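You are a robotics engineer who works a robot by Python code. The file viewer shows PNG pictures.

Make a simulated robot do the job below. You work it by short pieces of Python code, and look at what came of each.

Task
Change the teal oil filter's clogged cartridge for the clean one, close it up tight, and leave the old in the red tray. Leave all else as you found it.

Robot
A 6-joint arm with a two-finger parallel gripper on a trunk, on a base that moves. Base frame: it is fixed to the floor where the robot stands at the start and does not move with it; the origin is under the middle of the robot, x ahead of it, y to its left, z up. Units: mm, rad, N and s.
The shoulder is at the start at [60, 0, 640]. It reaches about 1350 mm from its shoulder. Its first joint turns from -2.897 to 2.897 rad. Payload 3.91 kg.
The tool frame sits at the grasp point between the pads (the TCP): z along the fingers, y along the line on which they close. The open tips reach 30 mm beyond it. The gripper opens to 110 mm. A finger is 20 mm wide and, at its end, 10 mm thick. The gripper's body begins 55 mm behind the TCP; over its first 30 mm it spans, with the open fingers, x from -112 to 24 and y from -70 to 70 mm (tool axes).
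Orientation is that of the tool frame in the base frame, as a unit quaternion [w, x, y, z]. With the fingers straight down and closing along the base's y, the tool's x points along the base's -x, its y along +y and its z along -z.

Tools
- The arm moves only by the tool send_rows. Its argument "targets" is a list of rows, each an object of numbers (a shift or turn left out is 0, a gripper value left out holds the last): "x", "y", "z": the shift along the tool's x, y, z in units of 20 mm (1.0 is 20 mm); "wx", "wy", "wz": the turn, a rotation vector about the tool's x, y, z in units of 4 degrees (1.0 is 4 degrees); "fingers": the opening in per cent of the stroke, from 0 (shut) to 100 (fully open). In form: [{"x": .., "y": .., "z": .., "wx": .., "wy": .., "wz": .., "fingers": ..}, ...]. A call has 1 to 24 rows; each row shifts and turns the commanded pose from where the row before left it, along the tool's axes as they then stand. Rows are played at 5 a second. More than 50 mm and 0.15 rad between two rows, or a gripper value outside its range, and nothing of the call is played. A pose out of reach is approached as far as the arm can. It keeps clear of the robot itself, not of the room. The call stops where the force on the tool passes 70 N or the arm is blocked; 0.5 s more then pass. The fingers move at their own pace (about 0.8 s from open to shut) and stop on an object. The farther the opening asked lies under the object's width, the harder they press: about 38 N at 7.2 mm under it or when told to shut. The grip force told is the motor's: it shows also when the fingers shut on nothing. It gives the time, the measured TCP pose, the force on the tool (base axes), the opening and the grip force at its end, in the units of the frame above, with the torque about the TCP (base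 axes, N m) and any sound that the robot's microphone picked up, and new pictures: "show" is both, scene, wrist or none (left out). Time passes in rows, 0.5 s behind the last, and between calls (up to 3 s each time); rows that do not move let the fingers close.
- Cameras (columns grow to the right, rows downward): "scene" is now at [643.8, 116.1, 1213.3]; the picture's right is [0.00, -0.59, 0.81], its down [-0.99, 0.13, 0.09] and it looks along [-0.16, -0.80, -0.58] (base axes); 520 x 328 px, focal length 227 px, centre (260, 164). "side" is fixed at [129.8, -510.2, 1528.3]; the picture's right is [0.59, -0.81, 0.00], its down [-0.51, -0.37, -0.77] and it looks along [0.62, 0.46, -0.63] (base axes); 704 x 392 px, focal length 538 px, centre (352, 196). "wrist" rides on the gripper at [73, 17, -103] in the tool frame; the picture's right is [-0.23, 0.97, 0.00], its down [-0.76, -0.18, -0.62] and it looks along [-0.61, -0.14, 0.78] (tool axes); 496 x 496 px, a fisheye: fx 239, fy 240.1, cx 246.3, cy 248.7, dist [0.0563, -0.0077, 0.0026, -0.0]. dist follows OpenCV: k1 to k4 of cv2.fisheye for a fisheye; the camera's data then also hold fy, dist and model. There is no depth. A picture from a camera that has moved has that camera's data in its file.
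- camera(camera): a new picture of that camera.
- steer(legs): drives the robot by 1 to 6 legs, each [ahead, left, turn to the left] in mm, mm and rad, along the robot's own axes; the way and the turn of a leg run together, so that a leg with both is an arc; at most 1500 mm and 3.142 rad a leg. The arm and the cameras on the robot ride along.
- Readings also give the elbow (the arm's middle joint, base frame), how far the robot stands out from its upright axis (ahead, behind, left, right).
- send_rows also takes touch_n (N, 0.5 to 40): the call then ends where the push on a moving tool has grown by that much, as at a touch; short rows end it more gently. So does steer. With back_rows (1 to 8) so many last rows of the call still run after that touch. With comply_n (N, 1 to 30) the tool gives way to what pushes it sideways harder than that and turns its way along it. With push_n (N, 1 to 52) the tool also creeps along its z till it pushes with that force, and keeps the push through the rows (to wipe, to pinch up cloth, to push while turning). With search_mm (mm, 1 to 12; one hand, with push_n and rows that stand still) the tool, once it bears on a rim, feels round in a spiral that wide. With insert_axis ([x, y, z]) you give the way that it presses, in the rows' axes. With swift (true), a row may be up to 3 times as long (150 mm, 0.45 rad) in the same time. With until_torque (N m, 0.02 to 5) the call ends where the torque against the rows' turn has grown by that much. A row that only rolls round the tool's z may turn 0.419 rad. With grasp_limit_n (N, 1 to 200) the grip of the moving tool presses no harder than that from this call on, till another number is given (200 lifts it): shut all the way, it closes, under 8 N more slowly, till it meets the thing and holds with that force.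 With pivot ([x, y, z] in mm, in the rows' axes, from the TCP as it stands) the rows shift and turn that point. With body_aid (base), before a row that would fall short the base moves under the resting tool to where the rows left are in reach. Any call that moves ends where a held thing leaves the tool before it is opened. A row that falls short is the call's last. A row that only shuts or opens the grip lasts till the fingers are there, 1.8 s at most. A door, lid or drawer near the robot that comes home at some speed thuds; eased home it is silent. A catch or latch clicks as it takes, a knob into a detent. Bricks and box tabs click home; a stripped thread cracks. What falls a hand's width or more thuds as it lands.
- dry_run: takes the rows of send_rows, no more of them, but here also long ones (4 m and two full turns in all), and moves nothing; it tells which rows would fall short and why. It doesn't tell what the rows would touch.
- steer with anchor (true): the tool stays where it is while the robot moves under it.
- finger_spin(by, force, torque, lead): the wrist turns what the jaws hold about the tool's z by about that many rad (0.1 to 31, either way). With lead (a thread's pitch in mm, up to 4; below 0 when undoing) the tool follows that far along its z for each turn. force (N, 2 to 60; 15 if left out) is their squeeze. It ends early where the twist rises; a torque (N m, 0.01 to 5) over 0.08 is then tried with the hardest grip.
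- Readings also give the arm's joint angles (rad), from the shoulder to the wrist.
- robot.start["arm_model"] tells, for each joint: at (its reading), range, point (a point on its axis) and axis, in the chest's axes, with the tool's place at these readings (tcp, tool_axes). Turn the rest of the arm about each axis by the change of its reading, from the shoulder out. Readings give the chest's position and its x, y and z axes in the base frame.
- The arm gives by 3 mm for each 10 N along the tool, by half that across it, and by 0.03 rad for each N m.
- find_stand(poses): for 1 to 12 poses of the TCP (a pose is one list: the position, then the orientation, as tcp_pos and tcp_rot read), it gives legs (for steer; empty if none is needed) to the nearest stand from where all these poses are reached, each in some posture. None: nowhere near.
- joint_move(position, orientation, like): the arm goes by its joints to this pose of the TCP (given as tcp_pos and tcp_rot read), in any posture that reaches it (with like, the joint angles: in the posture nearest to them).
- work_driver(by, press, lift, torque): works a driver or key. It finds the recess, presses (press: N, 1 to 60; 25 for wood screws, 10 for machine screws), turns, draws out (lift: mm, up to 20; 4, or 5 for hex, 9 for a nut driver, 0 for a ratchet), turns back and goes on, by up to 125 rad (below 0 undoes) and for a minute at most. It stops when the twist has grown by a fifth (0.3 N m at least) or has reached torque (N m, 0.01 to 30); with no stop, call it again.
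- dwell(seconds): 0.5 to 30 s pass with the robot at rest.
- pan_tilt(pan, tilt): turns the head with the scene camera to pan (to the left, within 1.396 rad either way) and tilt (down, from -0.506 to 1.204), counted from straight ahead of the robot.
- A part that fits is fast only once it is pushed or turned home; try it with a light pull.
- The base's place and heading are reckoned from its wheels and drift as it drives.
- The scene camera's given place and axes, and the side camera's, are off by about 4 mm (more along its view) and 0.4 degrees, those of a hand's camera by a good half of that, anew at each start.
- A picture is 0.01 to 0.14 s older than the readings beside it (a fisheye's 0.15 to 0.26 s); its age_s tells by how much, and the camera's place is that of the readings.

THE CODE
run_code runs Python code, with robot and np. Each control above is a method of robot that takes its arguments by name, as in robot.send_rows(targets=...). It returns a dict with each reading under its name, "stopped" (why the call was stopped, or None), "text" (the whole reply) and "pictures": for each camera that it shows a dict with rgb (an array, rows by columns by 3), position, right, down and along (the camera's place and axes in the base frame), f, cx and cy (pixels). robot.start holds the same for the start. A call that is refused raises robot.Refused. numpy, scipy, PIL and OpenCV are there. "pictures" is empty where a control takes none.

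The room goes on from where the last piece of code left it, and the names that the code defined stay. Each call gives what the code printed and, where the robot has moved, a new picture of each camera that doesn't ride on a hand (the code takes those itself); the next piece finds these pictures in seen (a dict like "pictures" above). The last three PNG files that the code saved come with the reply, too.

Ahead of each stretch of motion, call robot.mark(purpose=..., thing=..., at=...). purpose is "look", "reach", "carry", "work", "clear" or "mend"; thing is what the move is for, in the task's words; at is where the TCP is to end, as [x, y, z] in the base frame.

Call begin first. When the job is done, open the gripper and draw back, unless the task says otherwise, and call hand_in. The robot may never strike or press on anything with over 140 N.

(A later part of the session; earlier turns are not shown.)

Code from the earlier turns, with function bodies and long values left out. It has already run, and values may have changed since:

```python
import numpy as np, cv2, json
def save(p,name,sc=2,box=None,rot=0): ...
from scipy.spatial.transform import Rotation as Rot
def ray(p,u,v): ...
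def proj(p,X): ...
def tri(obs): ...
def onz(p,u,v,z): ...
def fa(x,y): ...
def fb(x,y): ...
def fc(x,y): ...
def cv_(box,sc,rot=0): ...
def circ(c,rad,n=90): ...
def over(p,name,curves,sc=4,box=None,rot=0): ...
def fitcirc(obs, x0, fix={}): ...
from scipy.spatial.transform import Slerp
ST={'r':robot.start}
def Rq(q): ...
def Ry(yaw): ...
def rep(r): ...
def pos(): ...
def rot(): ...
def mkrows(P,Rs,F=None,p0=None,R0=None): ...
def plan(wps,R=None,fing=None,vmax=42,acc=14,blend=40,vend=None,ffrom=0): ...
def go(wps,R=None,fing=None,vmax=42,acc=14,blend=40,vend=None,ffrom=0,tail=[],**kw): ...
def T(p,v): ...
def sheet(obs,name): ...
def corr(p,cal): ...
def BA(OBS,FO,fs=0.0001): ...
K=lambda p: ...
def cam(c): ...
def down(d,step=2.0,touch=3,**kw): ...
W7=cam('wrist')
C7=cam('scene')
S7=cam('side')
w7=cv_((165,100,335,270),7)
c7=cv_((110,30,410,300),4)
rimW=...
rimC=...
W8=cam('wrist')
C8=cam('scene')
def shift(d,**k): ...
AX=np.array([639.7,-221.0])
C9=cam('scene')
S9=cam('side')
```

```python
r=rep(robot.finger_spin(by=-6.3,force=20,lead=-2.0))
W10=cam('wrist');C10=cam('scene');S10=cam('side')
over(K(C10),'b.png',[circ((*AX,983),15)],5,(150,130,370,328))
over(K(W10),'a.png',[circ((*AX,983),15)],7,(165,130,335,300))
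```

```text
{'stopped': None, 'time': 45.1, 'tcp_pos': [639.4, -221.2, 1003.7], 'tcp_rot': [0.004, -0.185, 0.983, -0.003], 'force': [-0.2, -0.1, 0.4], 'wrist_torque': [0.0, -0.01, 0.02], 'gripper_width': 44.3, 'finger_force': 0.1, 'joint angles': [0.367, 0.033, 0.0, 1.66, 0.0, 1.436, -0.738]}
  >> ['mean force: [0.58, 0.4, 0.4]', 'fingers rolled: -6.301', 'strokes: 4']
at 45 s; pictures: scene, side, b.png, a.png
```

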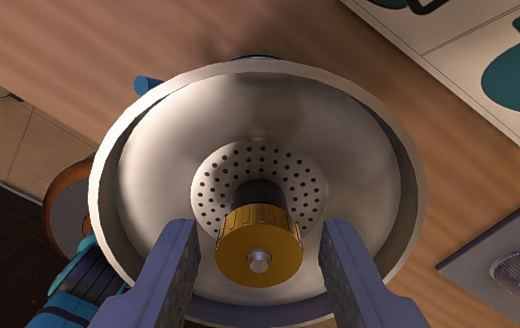

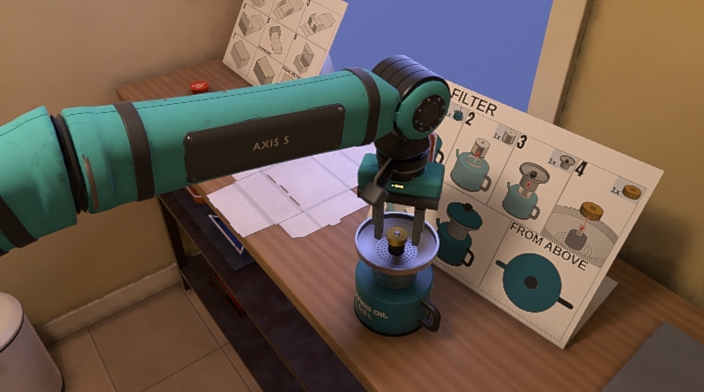

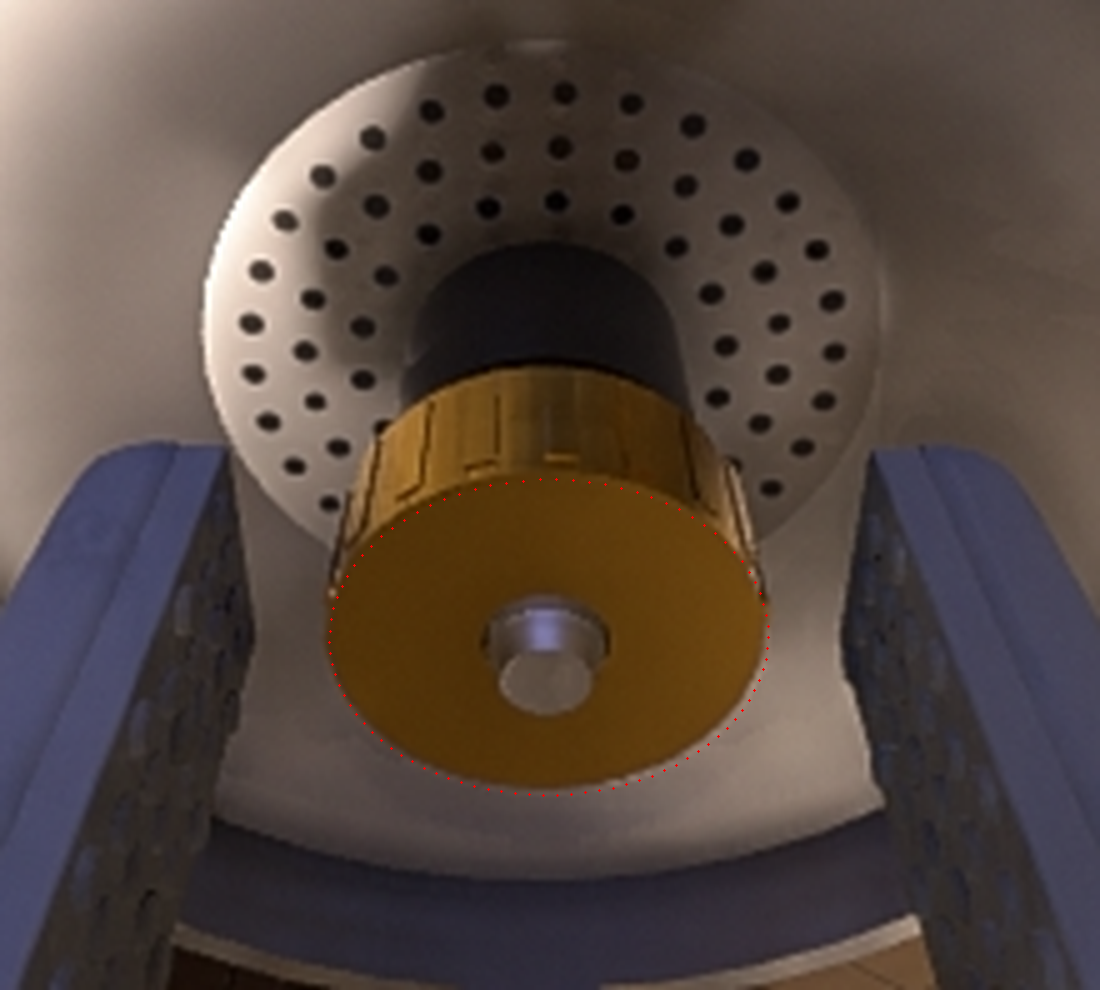

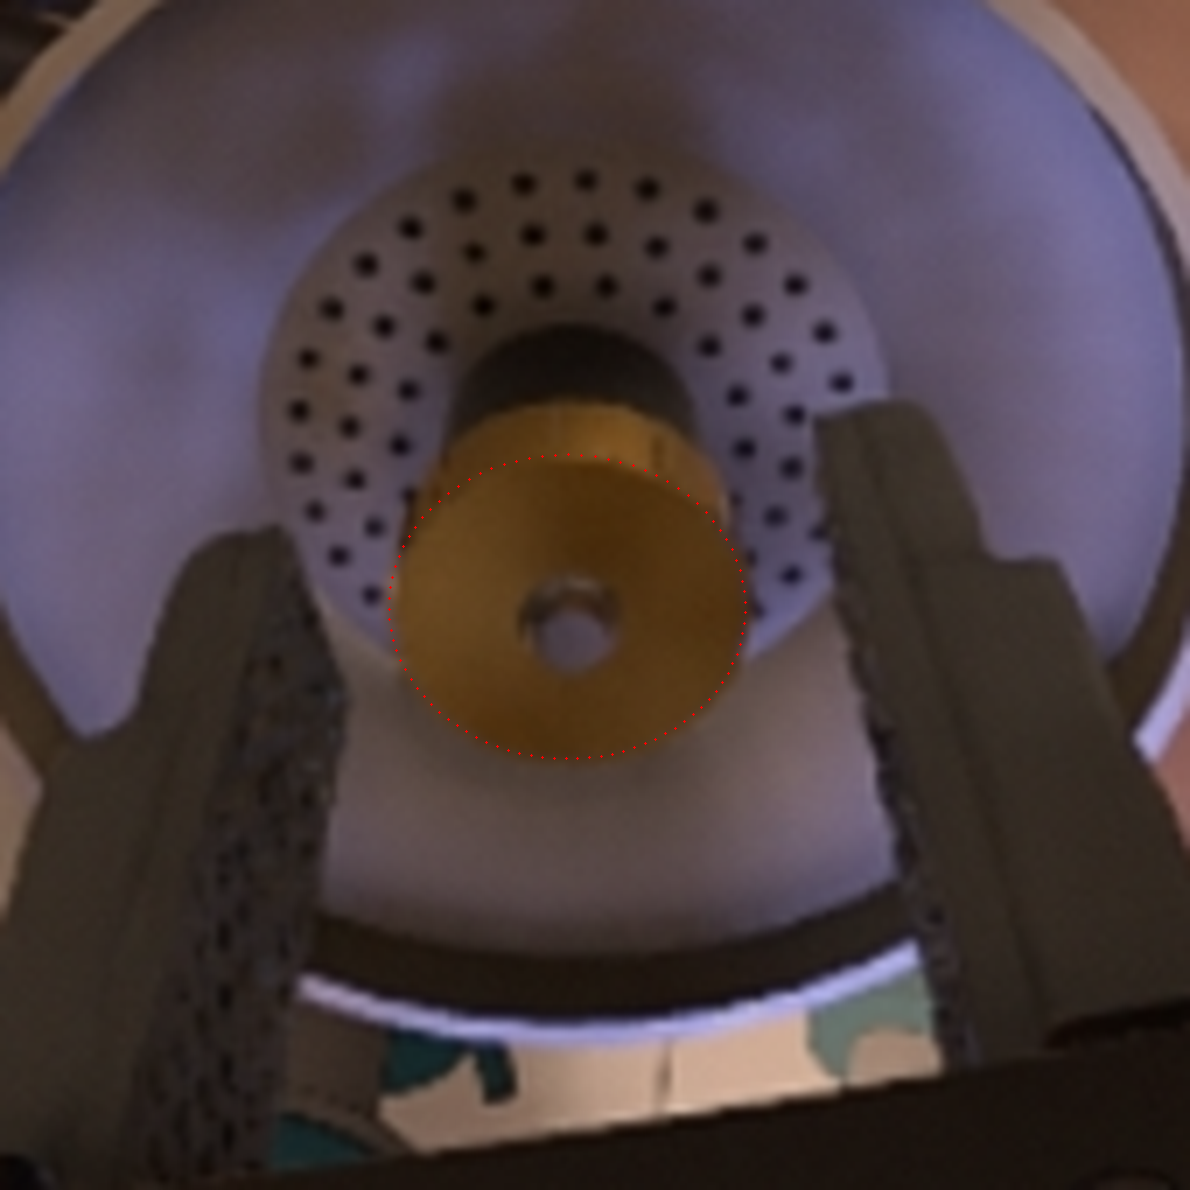

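```python
r=rep(robot.finger_spin(by=-25,force=20,lead=-1.25))
W11=cam('wrist');C11=cam('scene');S11=cam('side')
over(K(C11),'b.png',[circ((*AX,984.3),3)],5,(150,130,370,328))
over(K(W11),'a.png',[circ((*AX,984.3),3)],7,(165,130,335,300))
save(S11,'c.png',7,(340,195,460,345))
```

```text
{'stopped': None, 'time': 107.3, 'tcp_pos': [638.8, -222.2, 1008.7], 'tcp_rot': [-0.005, 0.912, -0.41, 0.0], 'force': [0.2, 0.2, 0.2], 'wrist_torque': [0.03, 0.01, 0.03], 'gripper_width': 44.3, 'finger_force': 0.1, 'joint angles': [0.37, 0.035, 0.0, 1.648, 0.01, 1.456, -2.669]}
  >> ['mean force: [0.15, -0.05, 0.17]', 'fingers rolled: -20.769', 'strokes: 8']
at 107 s; pictures: scene, side, b.png, a.png, c.png
```

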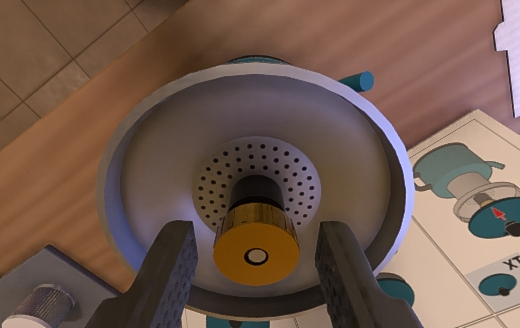

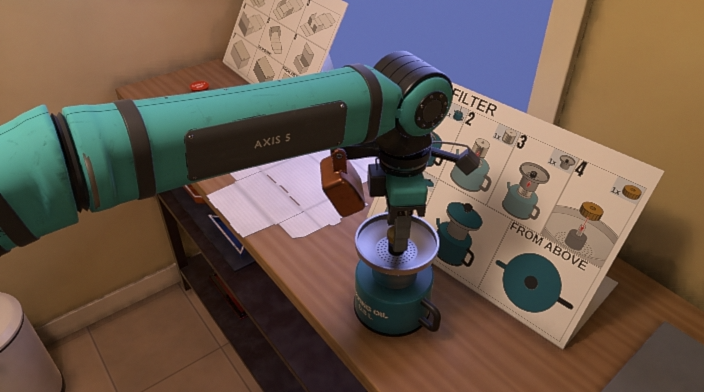

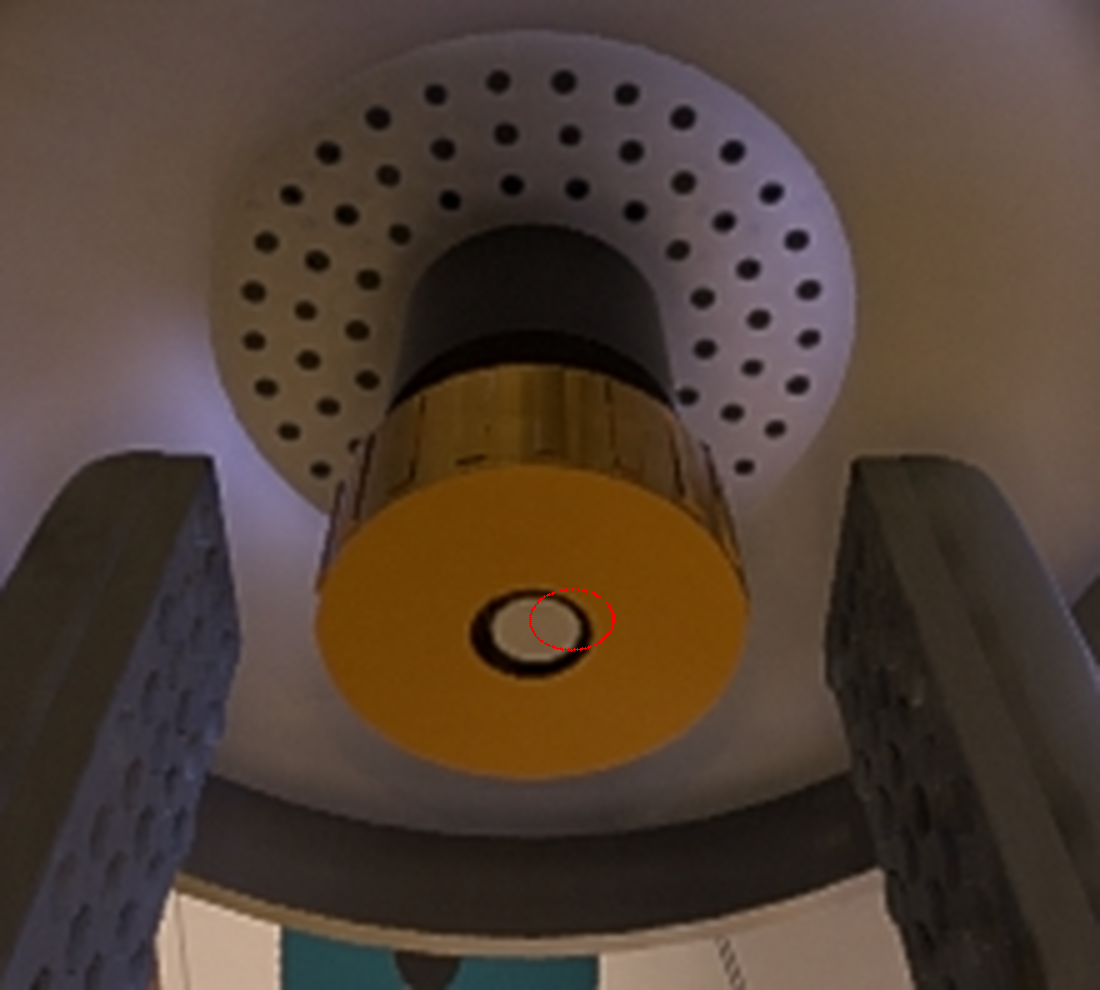

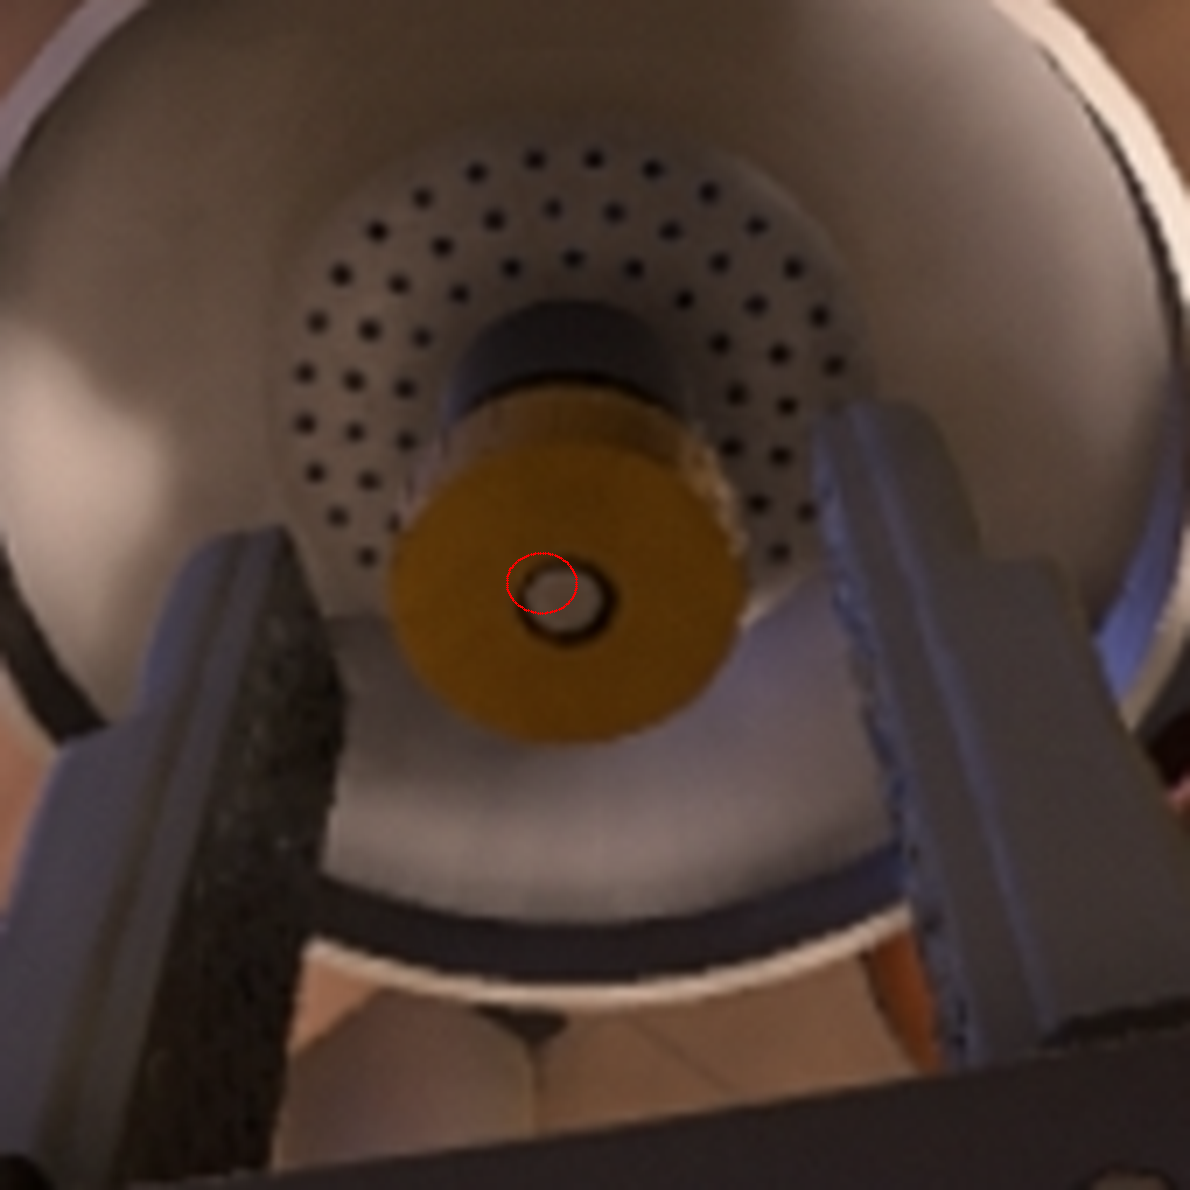

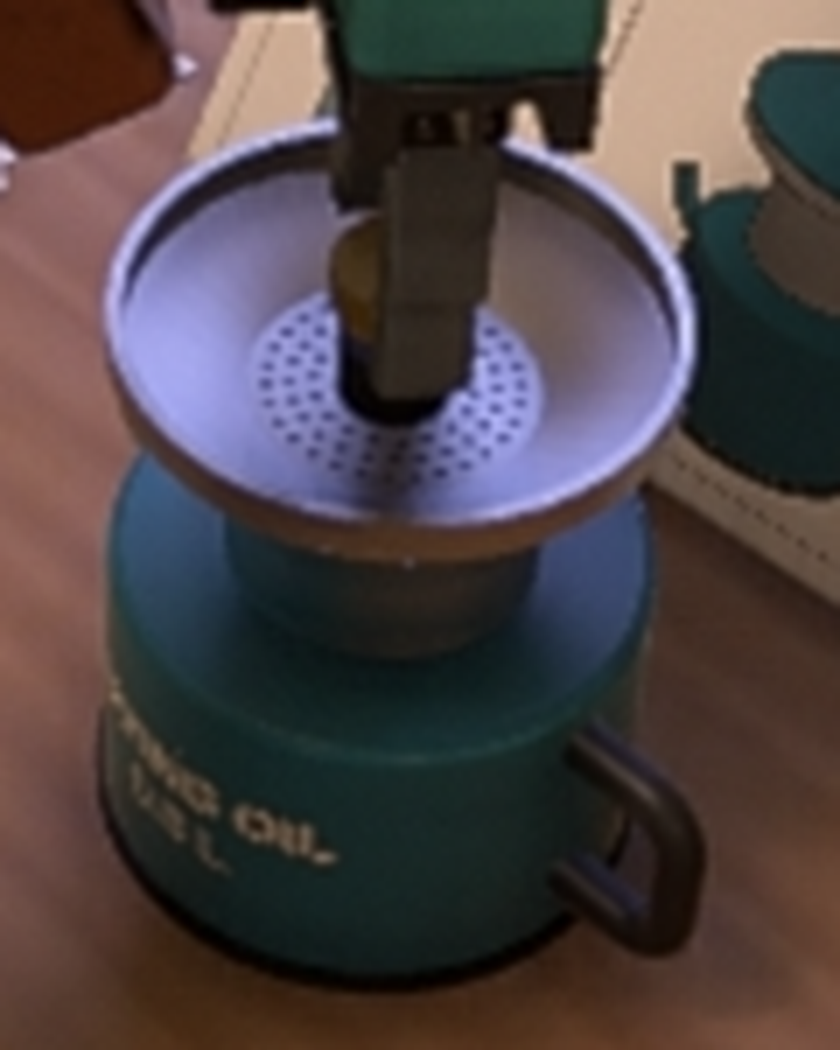

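```python
print(r['text']);print(r.keys())
w8=cv_((165,130,335,300),7);c8=cv_((150,130,370,328),5)
def loc(p,X): return p['R'].inv().apply(np.array(X[:3])-p['tcp']).round(1)
for W,C,a,b,c,d in [(W8,C8,(549,598),(573,647),(548,627),(573,703)),(W10,C10,(569,620),(546,640),(570,642),(545,682)),(W11,C11,(565,601),(532,634),(564,599),(535,630))]:
    n=tri([(K(W),*w8(*a)),(K(C),*c8(*b))])[0];t=tri([(K(W),*w8(*c)),(K(C),*c8(*d))])[0]
    print(n,t,t[2]-n[2],loc(W,n))
```

```text
time: 107.3
tcp_pos: [638.8, -222.2, 1008.7]
tcp_rot: [-0.005, 0.912, -0.41, 0.0]
force: [0.2, 0.2, 0.2]
mean force: [0.15, -0.05, 0.17]
wrist_torque: [0.03, 0.01, 0.03]
gripper_width: 44.3
finger_force: 0.1
joint angles: [0.37, 0.035, 0.0, 1.648, 0.01, 1.456, -2.669]
elbow: [123.9, -23.3, 1228.0]
robot x, y, heading: [-0.7, 0.7, -0.003]
stands out: [696.0, 305.0, 305.0, 315.0]
chest position: [61.9, -1.0, 638.7]
chest axes: [[1.0, 0.0, -0.0031], [0.0, 1.0, 0.0008], [0.0031, -0.0008, 1.0]]
head pan, tilt: [0.0, 0.449]
fingers rolled: -20.769
strokes: 8
dict_keys(['stopped', 'text', 'time', 'tcp_pos', 'tcp_rot', 'force', 'mean force', 'wrist_torque', 'gripper_width', 'finger_force', 'joint angles', 'elbow', 'robot x, y, heading', 'stands out', 'chest position', 'chest axes', 'head pan, tilt', 'fingers rolled', 'strokes', 'pictures'])
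[ 639.8 -221.3  980.2] [ 639.8 -221.3  984.7] 4.5 [-0.9 -1.6 21.2]
[ 640.3 -220.6  982.7] [ 640.2 -220.6  986.1] 3.3999999999999773 [-0.9  0.4 21. ]
[ 637.3 -221.9  986.4] [ 637.4 -221.8  986.1] -0.2999999999999545 [-1.1  1.1 22.3]
at 107 s; pictures: none, as the robot has not moved
```

```python
rep(robot.send_rows(targets=[shift([0,0,-2.2])]))
r=rep(robot.finger_spin(by=-31,force=20,lead=-1.1))
W12=cam('wrist');C12=cam('scene');S12=cam('side')
save(C12,'b.png',5,(150,130,370,328))
save(W12,'a.png',7,(165,130,335,300))
```

```text
{'stopped': None, 'time': 107.9, 'tcp_pos': [637.0, -220.8, 1006.2], 'tcp_rot': [-0.005, 0.912, -0.41, 0.0], 'force': [-1.3, 0.4, -0.3], 'wrist_torque': [-0.01, 0.03, -0.02], 'gripper_width': 44.3, 'finger_force': 0.1, 'joint angles': [0.37, 0.033, 0.0, 1.653, 0.01, 1.452, -2.669]}
  >> ["joints allow a turn about the tool's z of: [5.585, -0.349]"]
{'stopped': 'it has come off its thread and is still held', 'time': 119.8, 'tcp_pos': [639.2, -222.5, 1010.1], 'tcp_rot': [-0.004, 0.912, -0.411, 0.002], 'force': [-0.2, 0.1, -0.1], 'wrist_torque': [-0.03, 0.01, 0.01], 'gripper_width': 28.7, 'finger_force': 18.3, 'joint angles': [0.37, 0.033, 0.0, 1.642, 0.009, 1.457, -2.665]}
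  >> ['fingers rolled: -3.142', 'strokes: 2', 'stopped: it has come off its thread and is still held']
at 120 s; pictures: scene, side, b.png, a.png
```

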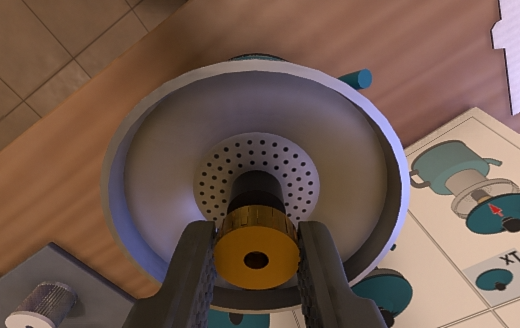

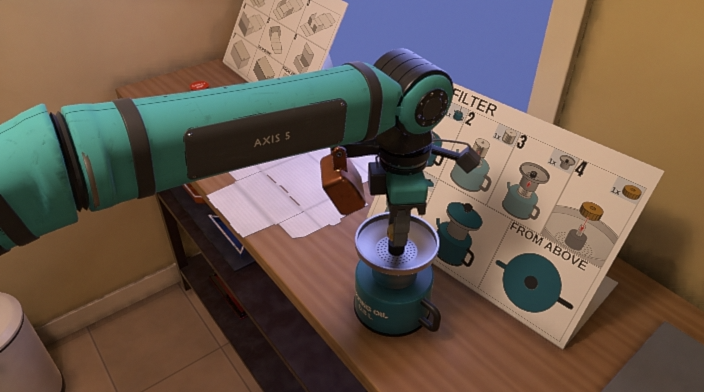

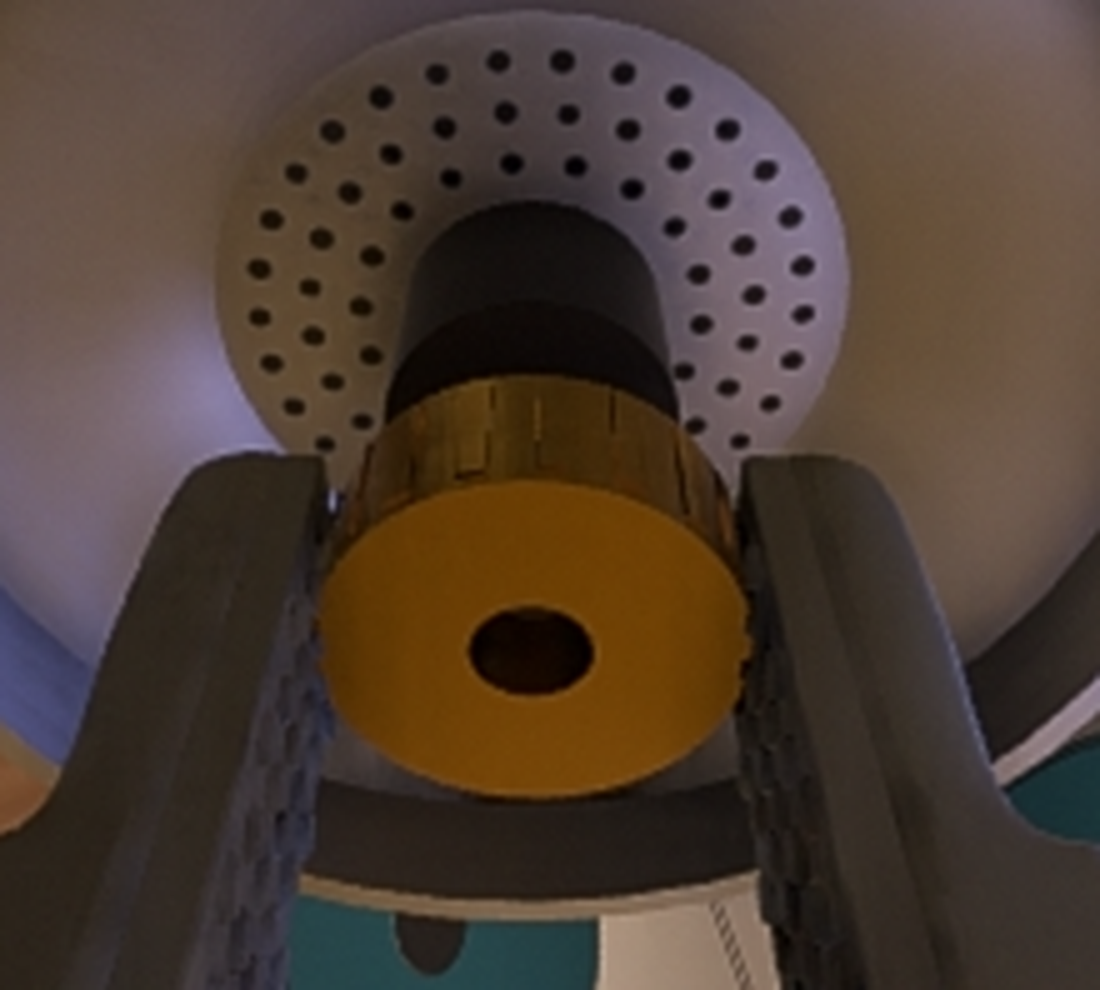

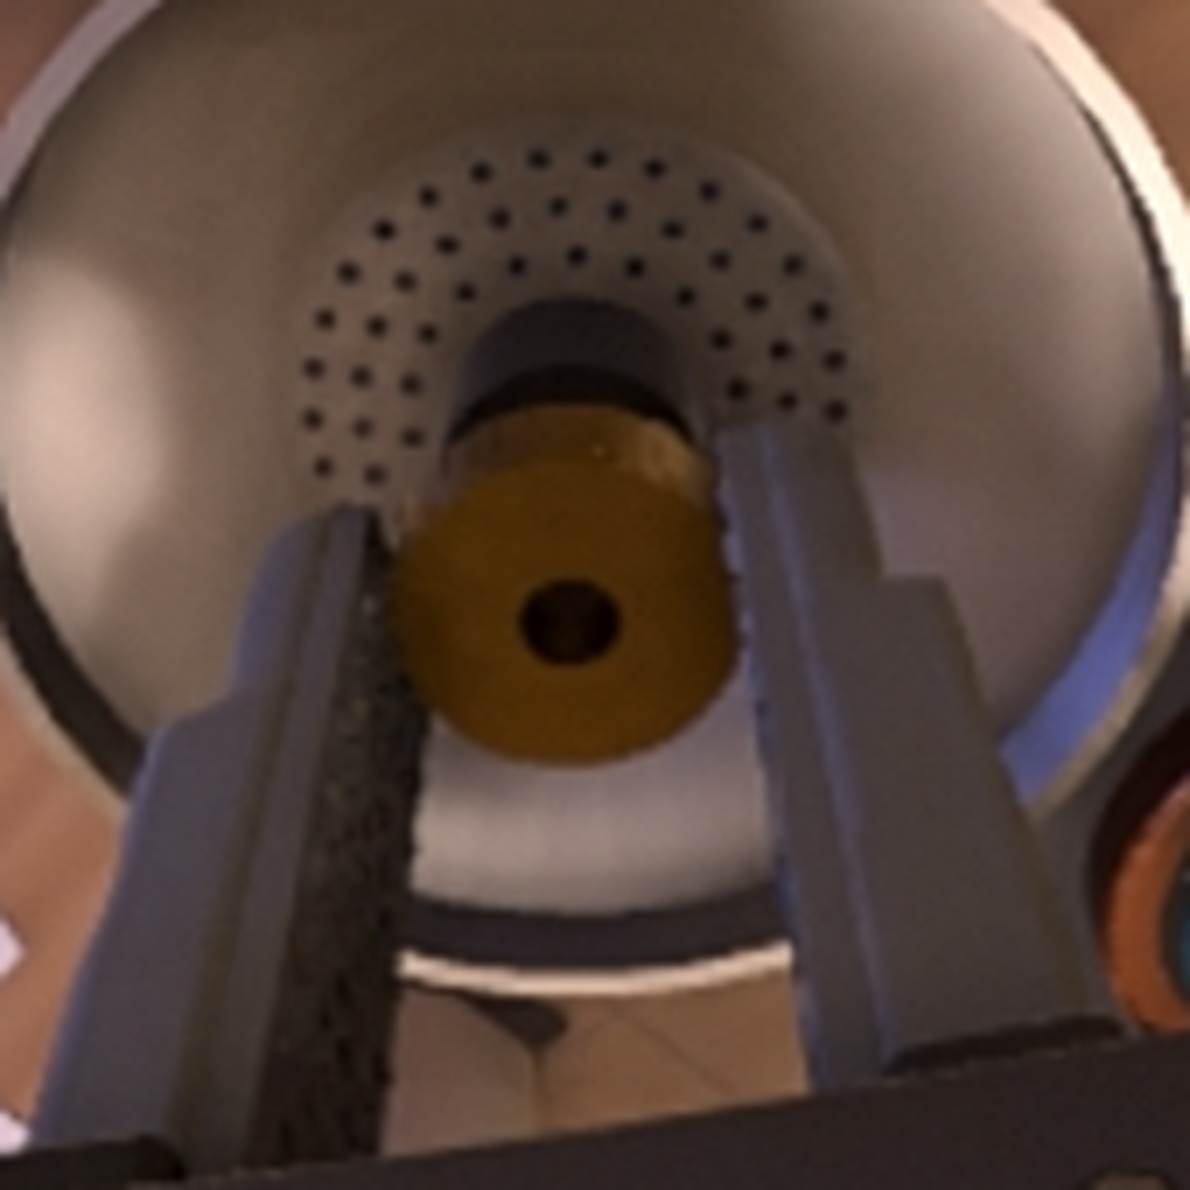

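```python
def path(pts,blend=40):
    pts=[np.array(w,float) for w in pts];D=[pts[0]]
    for i in range(1,len(pts)-1):
        a,b,c=pts[i-1:i+2];la=np.linalg.norm(b-a);lc=np.linalg.norm(c-b);bl=blend[i-1] if hasattr(blend,'__len__') else blend
        A=b+(a-b)/la*min(bl,la*.5);C=b+(c-b)/lc*min(bl,lc*.5)
        for t in np.linspace(0,1,15): D.append((1-t)**2*A+2*t*(1-t)*b+t*t*C)
    D.append(pts[-1]);D=np.array(D);sl=np.r_[0,np.cumsum(np.linalg.norm(np.diff(D,axis=0),axis=1))]
    return lambda u:np.stack([np.interp(np.asarray(u)*sl[-1],sl,D[:,j]) for j in range(3)],-1)
NUT_OFF=pos().copy()
NUTP=np.array([630.,-50.])
n=23;k=np.arange(n);v=np.minimum(np.minimum((k+1)*.22,(n-k)*.2),1);u=np.cumsum(v)/v.sum()
P=path([pos(),(*pos()[:2],1055),(*NUTP,1040),(*NUTP,864)],[20,60])(u)
ur=np.clip((k-2)/18,0,1)
Rs=Slerp([0,1],Rot.concatenate([rot(),Ry(0)]))(ur)
rows=mkrows(P,[Rs[i] for i in range(n)])
print(P.round(0)[::2],[round(x['wz'],2) for x in rows])
robot.mark(purpose='carry',thing="oil filter's nut",at=[*NUTP,853])
rep(robot.send_rows(targets=rows))
if ST['r']['stopped'] is None: down(20,2,3)
W13=cam('wrist');C13=cam('scene')
save(W13,'a.png',2)
```

```text
[[ 639. -222. 1014.]
 [ 639. -222. 1035.]
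 [ 638. -198. 1053.]
 [ 636. -160. 1050.]
 [ 634. -123. 1046.]
 [ 632.  -85. 1040.]
 [ 630.  -57. 1015.]
 [ 630.  -50.  978.]
 [ 630.  -50.  940.]
 [ 630.  -50.  902.]
 [ 630.  -50.  875.]
 [ 630.  -50.  864.]] [0.0, 0.0, 0.0, 1.83, 1.83, 1.83, 1.83, 1.83, 1.83, 1.83, 1.83, 1.83, 1.83, 1.83, 1.83, 1.83, 1.83, 1.83, 1.83, 1.83, 1.83, 0.0, 0.0]
{'stopped': None, 'time': 125.3, 'tcp_pos': [629.2, -48.7, 865.0], 'tcp_rot': [-0.002, -0.001, 1.0, 0.001], 'force': [-0.4, 0.0, -1.2], 'wrist_torque': [-0.03, -0.01, 0.01], 'gripper_width': 28.1, 'finger_force': 36.7, 'joint angles': [0.086, -0.005, 0.0, 1.957, -0.002, 1.192, -0.089]}
  >> ["joints allow a turn about the tool's z of: [2.967, -2.793]"]
{'stopped': "stopped in row 9: the force on the tool changed by as much as was asked; the commanded pose now lies on the row's line, as far along as the tool got", 'time': 127.5, 'tcp_pos': [629.1, -50.2, 855.5], 'tcp_rot': [-0.002, -0.001, 1.0, 0.001], 'force': [0.8, 1.0, 0.8], 'wrist_torque': [0.03, -0.03, 0.02], 'gripper_width': 28.1, 'finger_force': 36.9, 'joint angles': [0.087, 0.002, 0.0, 1.97, 0.0, 1.169, -0.091]}
  >> ["joints allow a turn about the tool's z of: [2.967, -2.793]", "stopped in row 9: the force on the tool changed by as much as was asked; the commanded pose now lies on the row's line, as far along as the tool got"]
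at 128 s; pictures: scene, side, a.png
```

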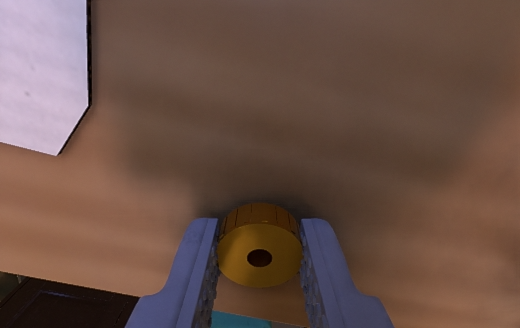

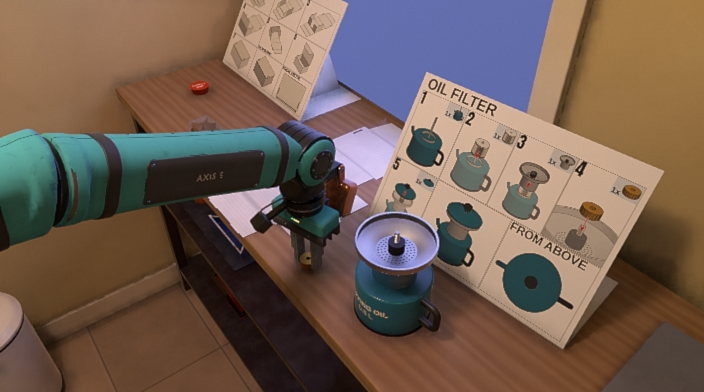

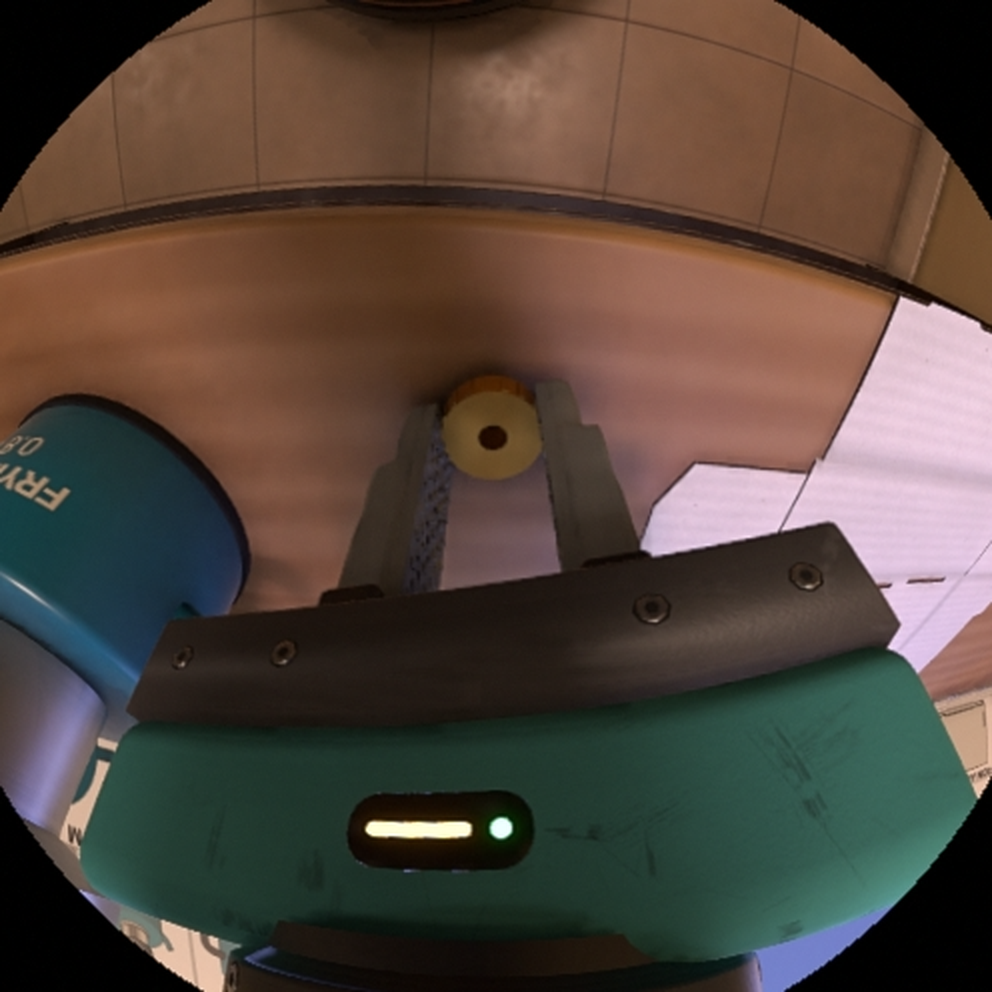

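```python
NUT_SET=pos().copy()
robot.mark(purpose='clear',thing="oil filter's nut",at=[629,-50,950])
rep(robot.send_rows(targets=[{'fingers':36}]))
W14=cam('wrist');C14=cam('scene')
AX=np.array([639.2,-221.3])
robot.mark(purpose='reach',thing="oil filter's funnel housing",at=[*AX,982])
go([(629,-50,1062),(*AX,1062),(*AX,1022)],R=Ry(0),blend=50,vmax=40,vend=8)
W15=cam('wrist');C15=cam('scene')
over(K(C15),'b.png',[circ((*AX,985),3),circ((*AX,968.4),12)],5,(150,130,370,328))
over(K(W15),'a.png',[circ((*AX,985),3),circ((*AX,968.4),12)],7,(165,130,335,300))
```

```text
{'stopped': None, 'time': 128.1, 'tcp_pos': [628.9, -50.4, 855.2], 'tcp_rot': [-0.002, -0.001, 1.0, 0.001], 'force': [0.1, -0.1, -0.5], 'wrist_torque': [0.0, 0.02, 0.0], 'gripper_width': 39.2, 'finger_force': 0.0, 'joint angles': [0.087, 0.002, 0.0, 1.97, 0.0, 1.171, -0.091]}
  >> ['mean force: [0.2, 0.02, 0.26]', "joints allow a turn about the tool's z of: [2.967, -2.793]"]
{'stopped': None, 'time': 131.7, 'tcp_pos': [638.6, -222.0, 1022.0], 'tcp_rot': [0.002, -0.002, 1.0, -0.001], 'force': [-0.1, -0.6, -1.2], 'wrist_torque': [0.01, 0.01, 0.0], 'gripper_width': 39.2, 'finger_force': 0.1, 'joint angles': [0.365, 0.033, 0.0, 1.625, 0.0, 1.477, -0.368]}
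  >> ["joints allow a turn about the tool's z of: [3.316, -2.618]"]
at 132 s; pictures: scene, side, b.png, a.png
```

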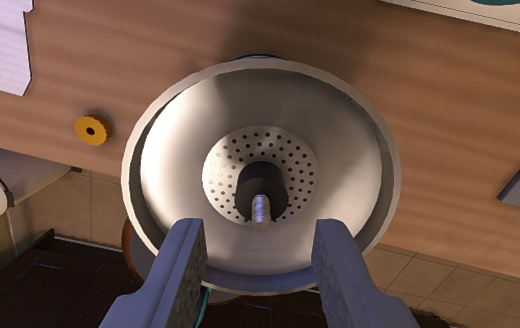

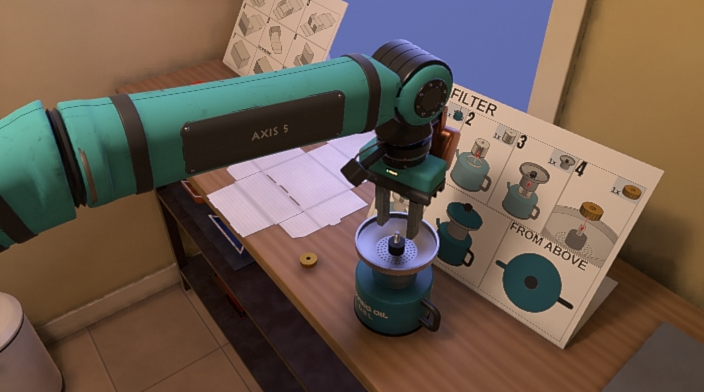

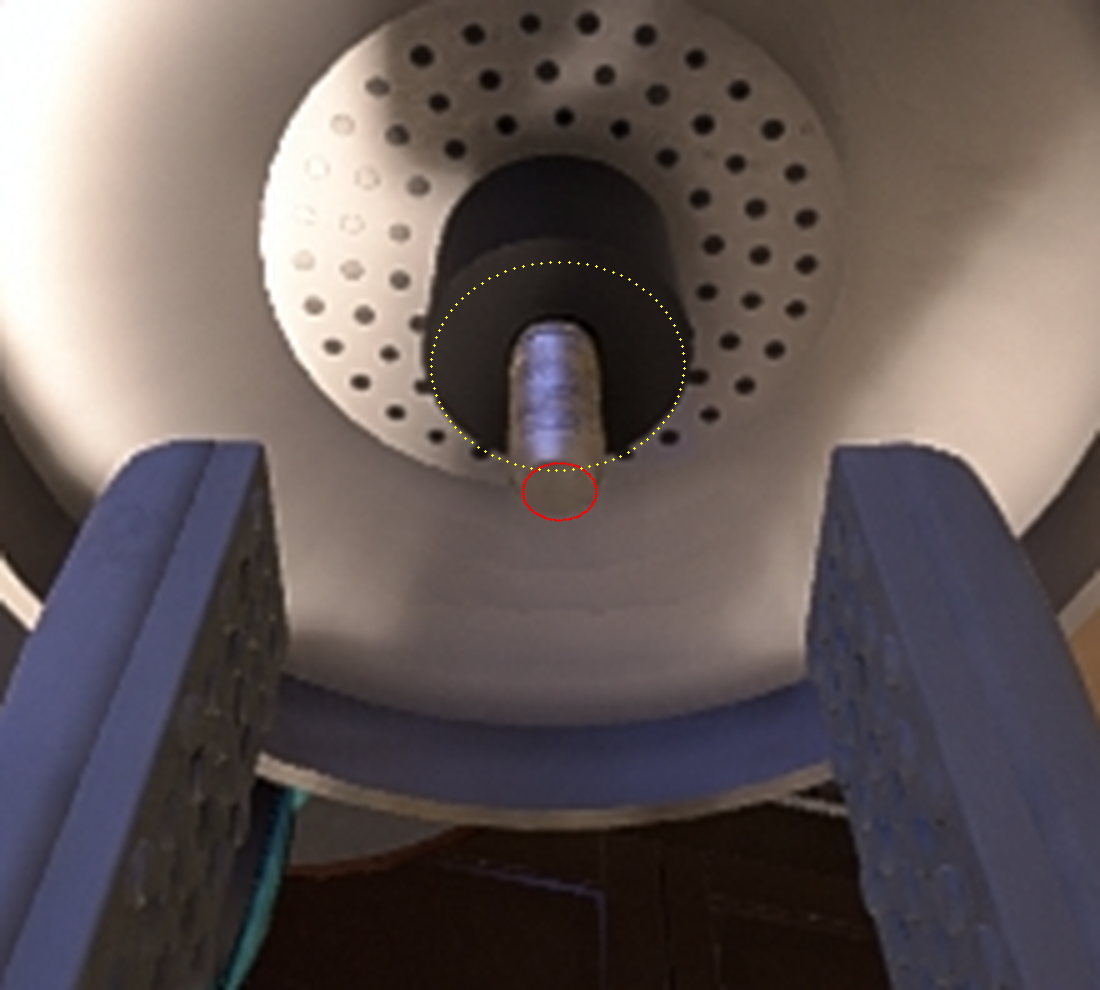

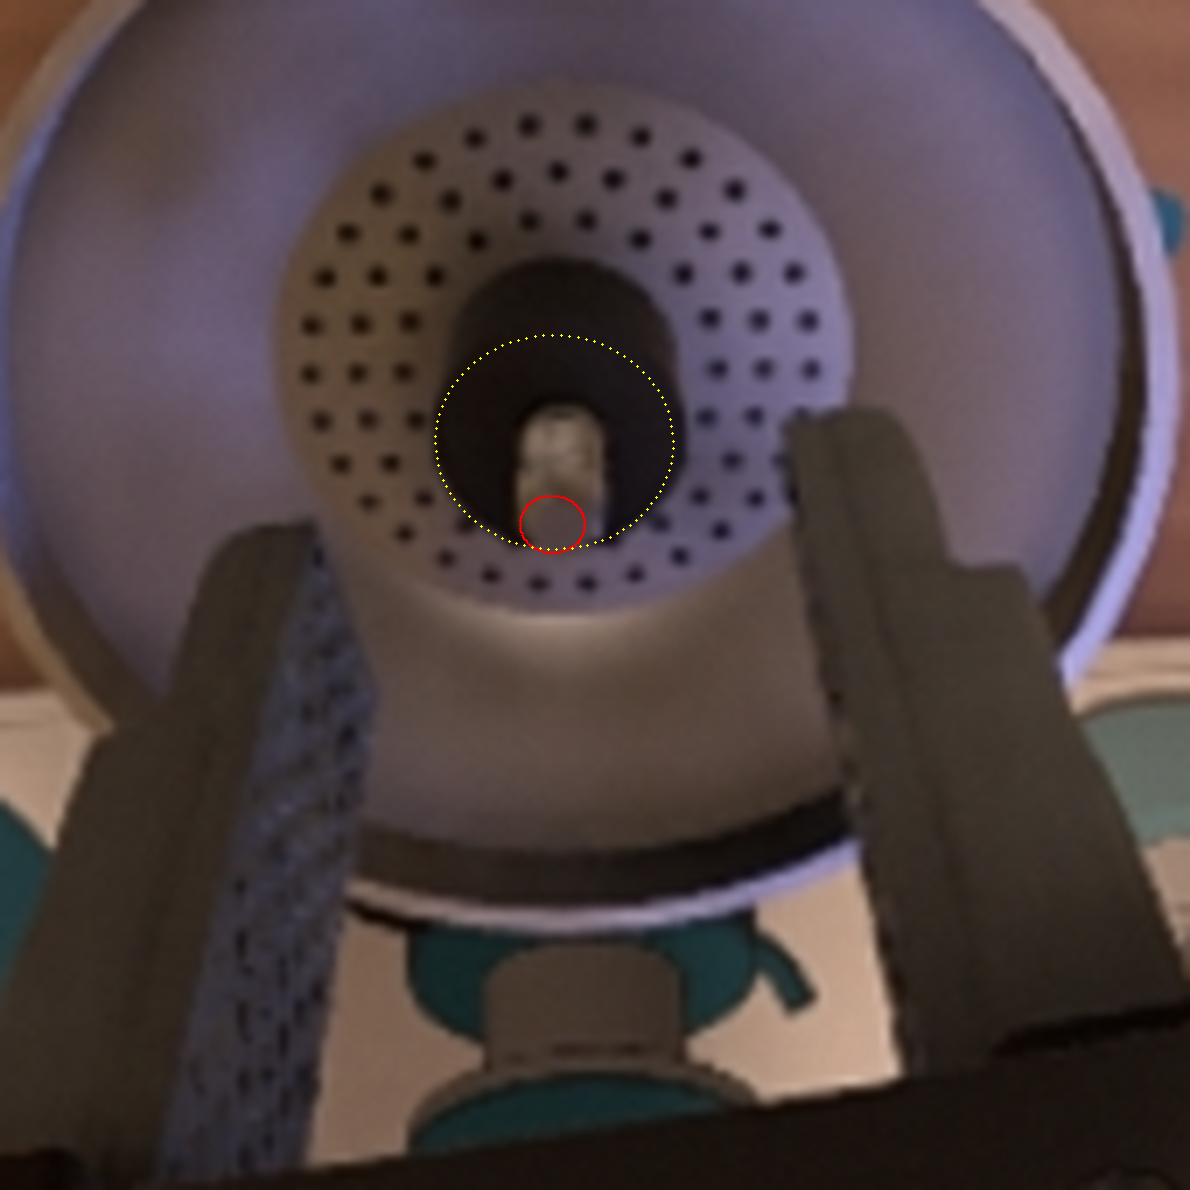

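```python
go([(639.2,-221.5,982)],R=Ry(0),vmax=14,acc=7,vend=4)
rep(robot.send_rows(targets=[{'fingers':0}],grasp_limit_n=30))
HOU_ON=pos().copy();HOU_R=rot()
W16=cam('wrist');C16=cam('scene')
HOUP=np.array([590.,-435.])
robot.mark(purpose='carry',thing="oil filter's funnel housing",at=[*HOUP,900])
rep(robot.send_rows(targets=[shift([0,0,d]) for d in (3,6,9,12,15,18,18,15,8)]))
W17=cam('wrist');C17=cam('scene');S17=cam('side')
save(S17,'c.png',6,(330,140,470,345))
save(C16,'b.png',5,(150,130,370,328))
save(C17,'a.png',5,(150,130,370,328))
```

```text
{'stopped': None, 'time': 133.3, 'tcp_pos': [639.1, -219.0, 981.7], 'tcp_rot': [0.001, 0.002, 1.0, 0.0], 'force': [0.1, 0.3, 0.3], 'wrist_torque': [0.02, 0.01, 0.0], 'gripper_width': 39.2, 'finger_force': 0.1, 'joint angles': [0.363, 0.035, 0.0, 1.695, 0.0, 1.407, -0.356]}
  >> ["joints allow a turn about the tool's z of: [3.316, -2.618]"]
{'stopped': None, 'time': 134.0, 'tcp_pos': [638.2, -219.7, 981.6], 'tcp_rot': [0.001, 0.002, 1.0, 0.0], 'force': [-0.2, -4.8, 1.6], 'wrist_torque': [-0.07, -0.02, 0.01], 'gripper_width': 24.8, 'finger_force': 29.6, 'joint angles': [0.365, 0.037, 0.0, 1.695, 0.0, 1.407, -0.358]}
  >> ['mean force: [0.08, -1.88, 0.11]', "joints allow a turn about the tool's z of: [3.316, -2.618]"]
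{'stopped': None, 'time': 136.4, 'tcp_pos': [638.8, -219.4, 1084.8], 'tcp_rot': [0.001, 0.002, 1.0, 0.001], 'force': [-0.4, 0.4, -1.5], 'wrist_torque': [0.01, -0.03, 0.03], 'gripper_width': 24.8, 'finger_force': 28.8, 'joint angles': [0.365, 0.038, 0.0, 1.503, 0.002, 1.595, -0.358]}
  >> ["joints allow a turn about the tool's z of: [3.316, -2.618]"]
at 136 s; pictures: scene, side, c.png, b.png, a.png
```

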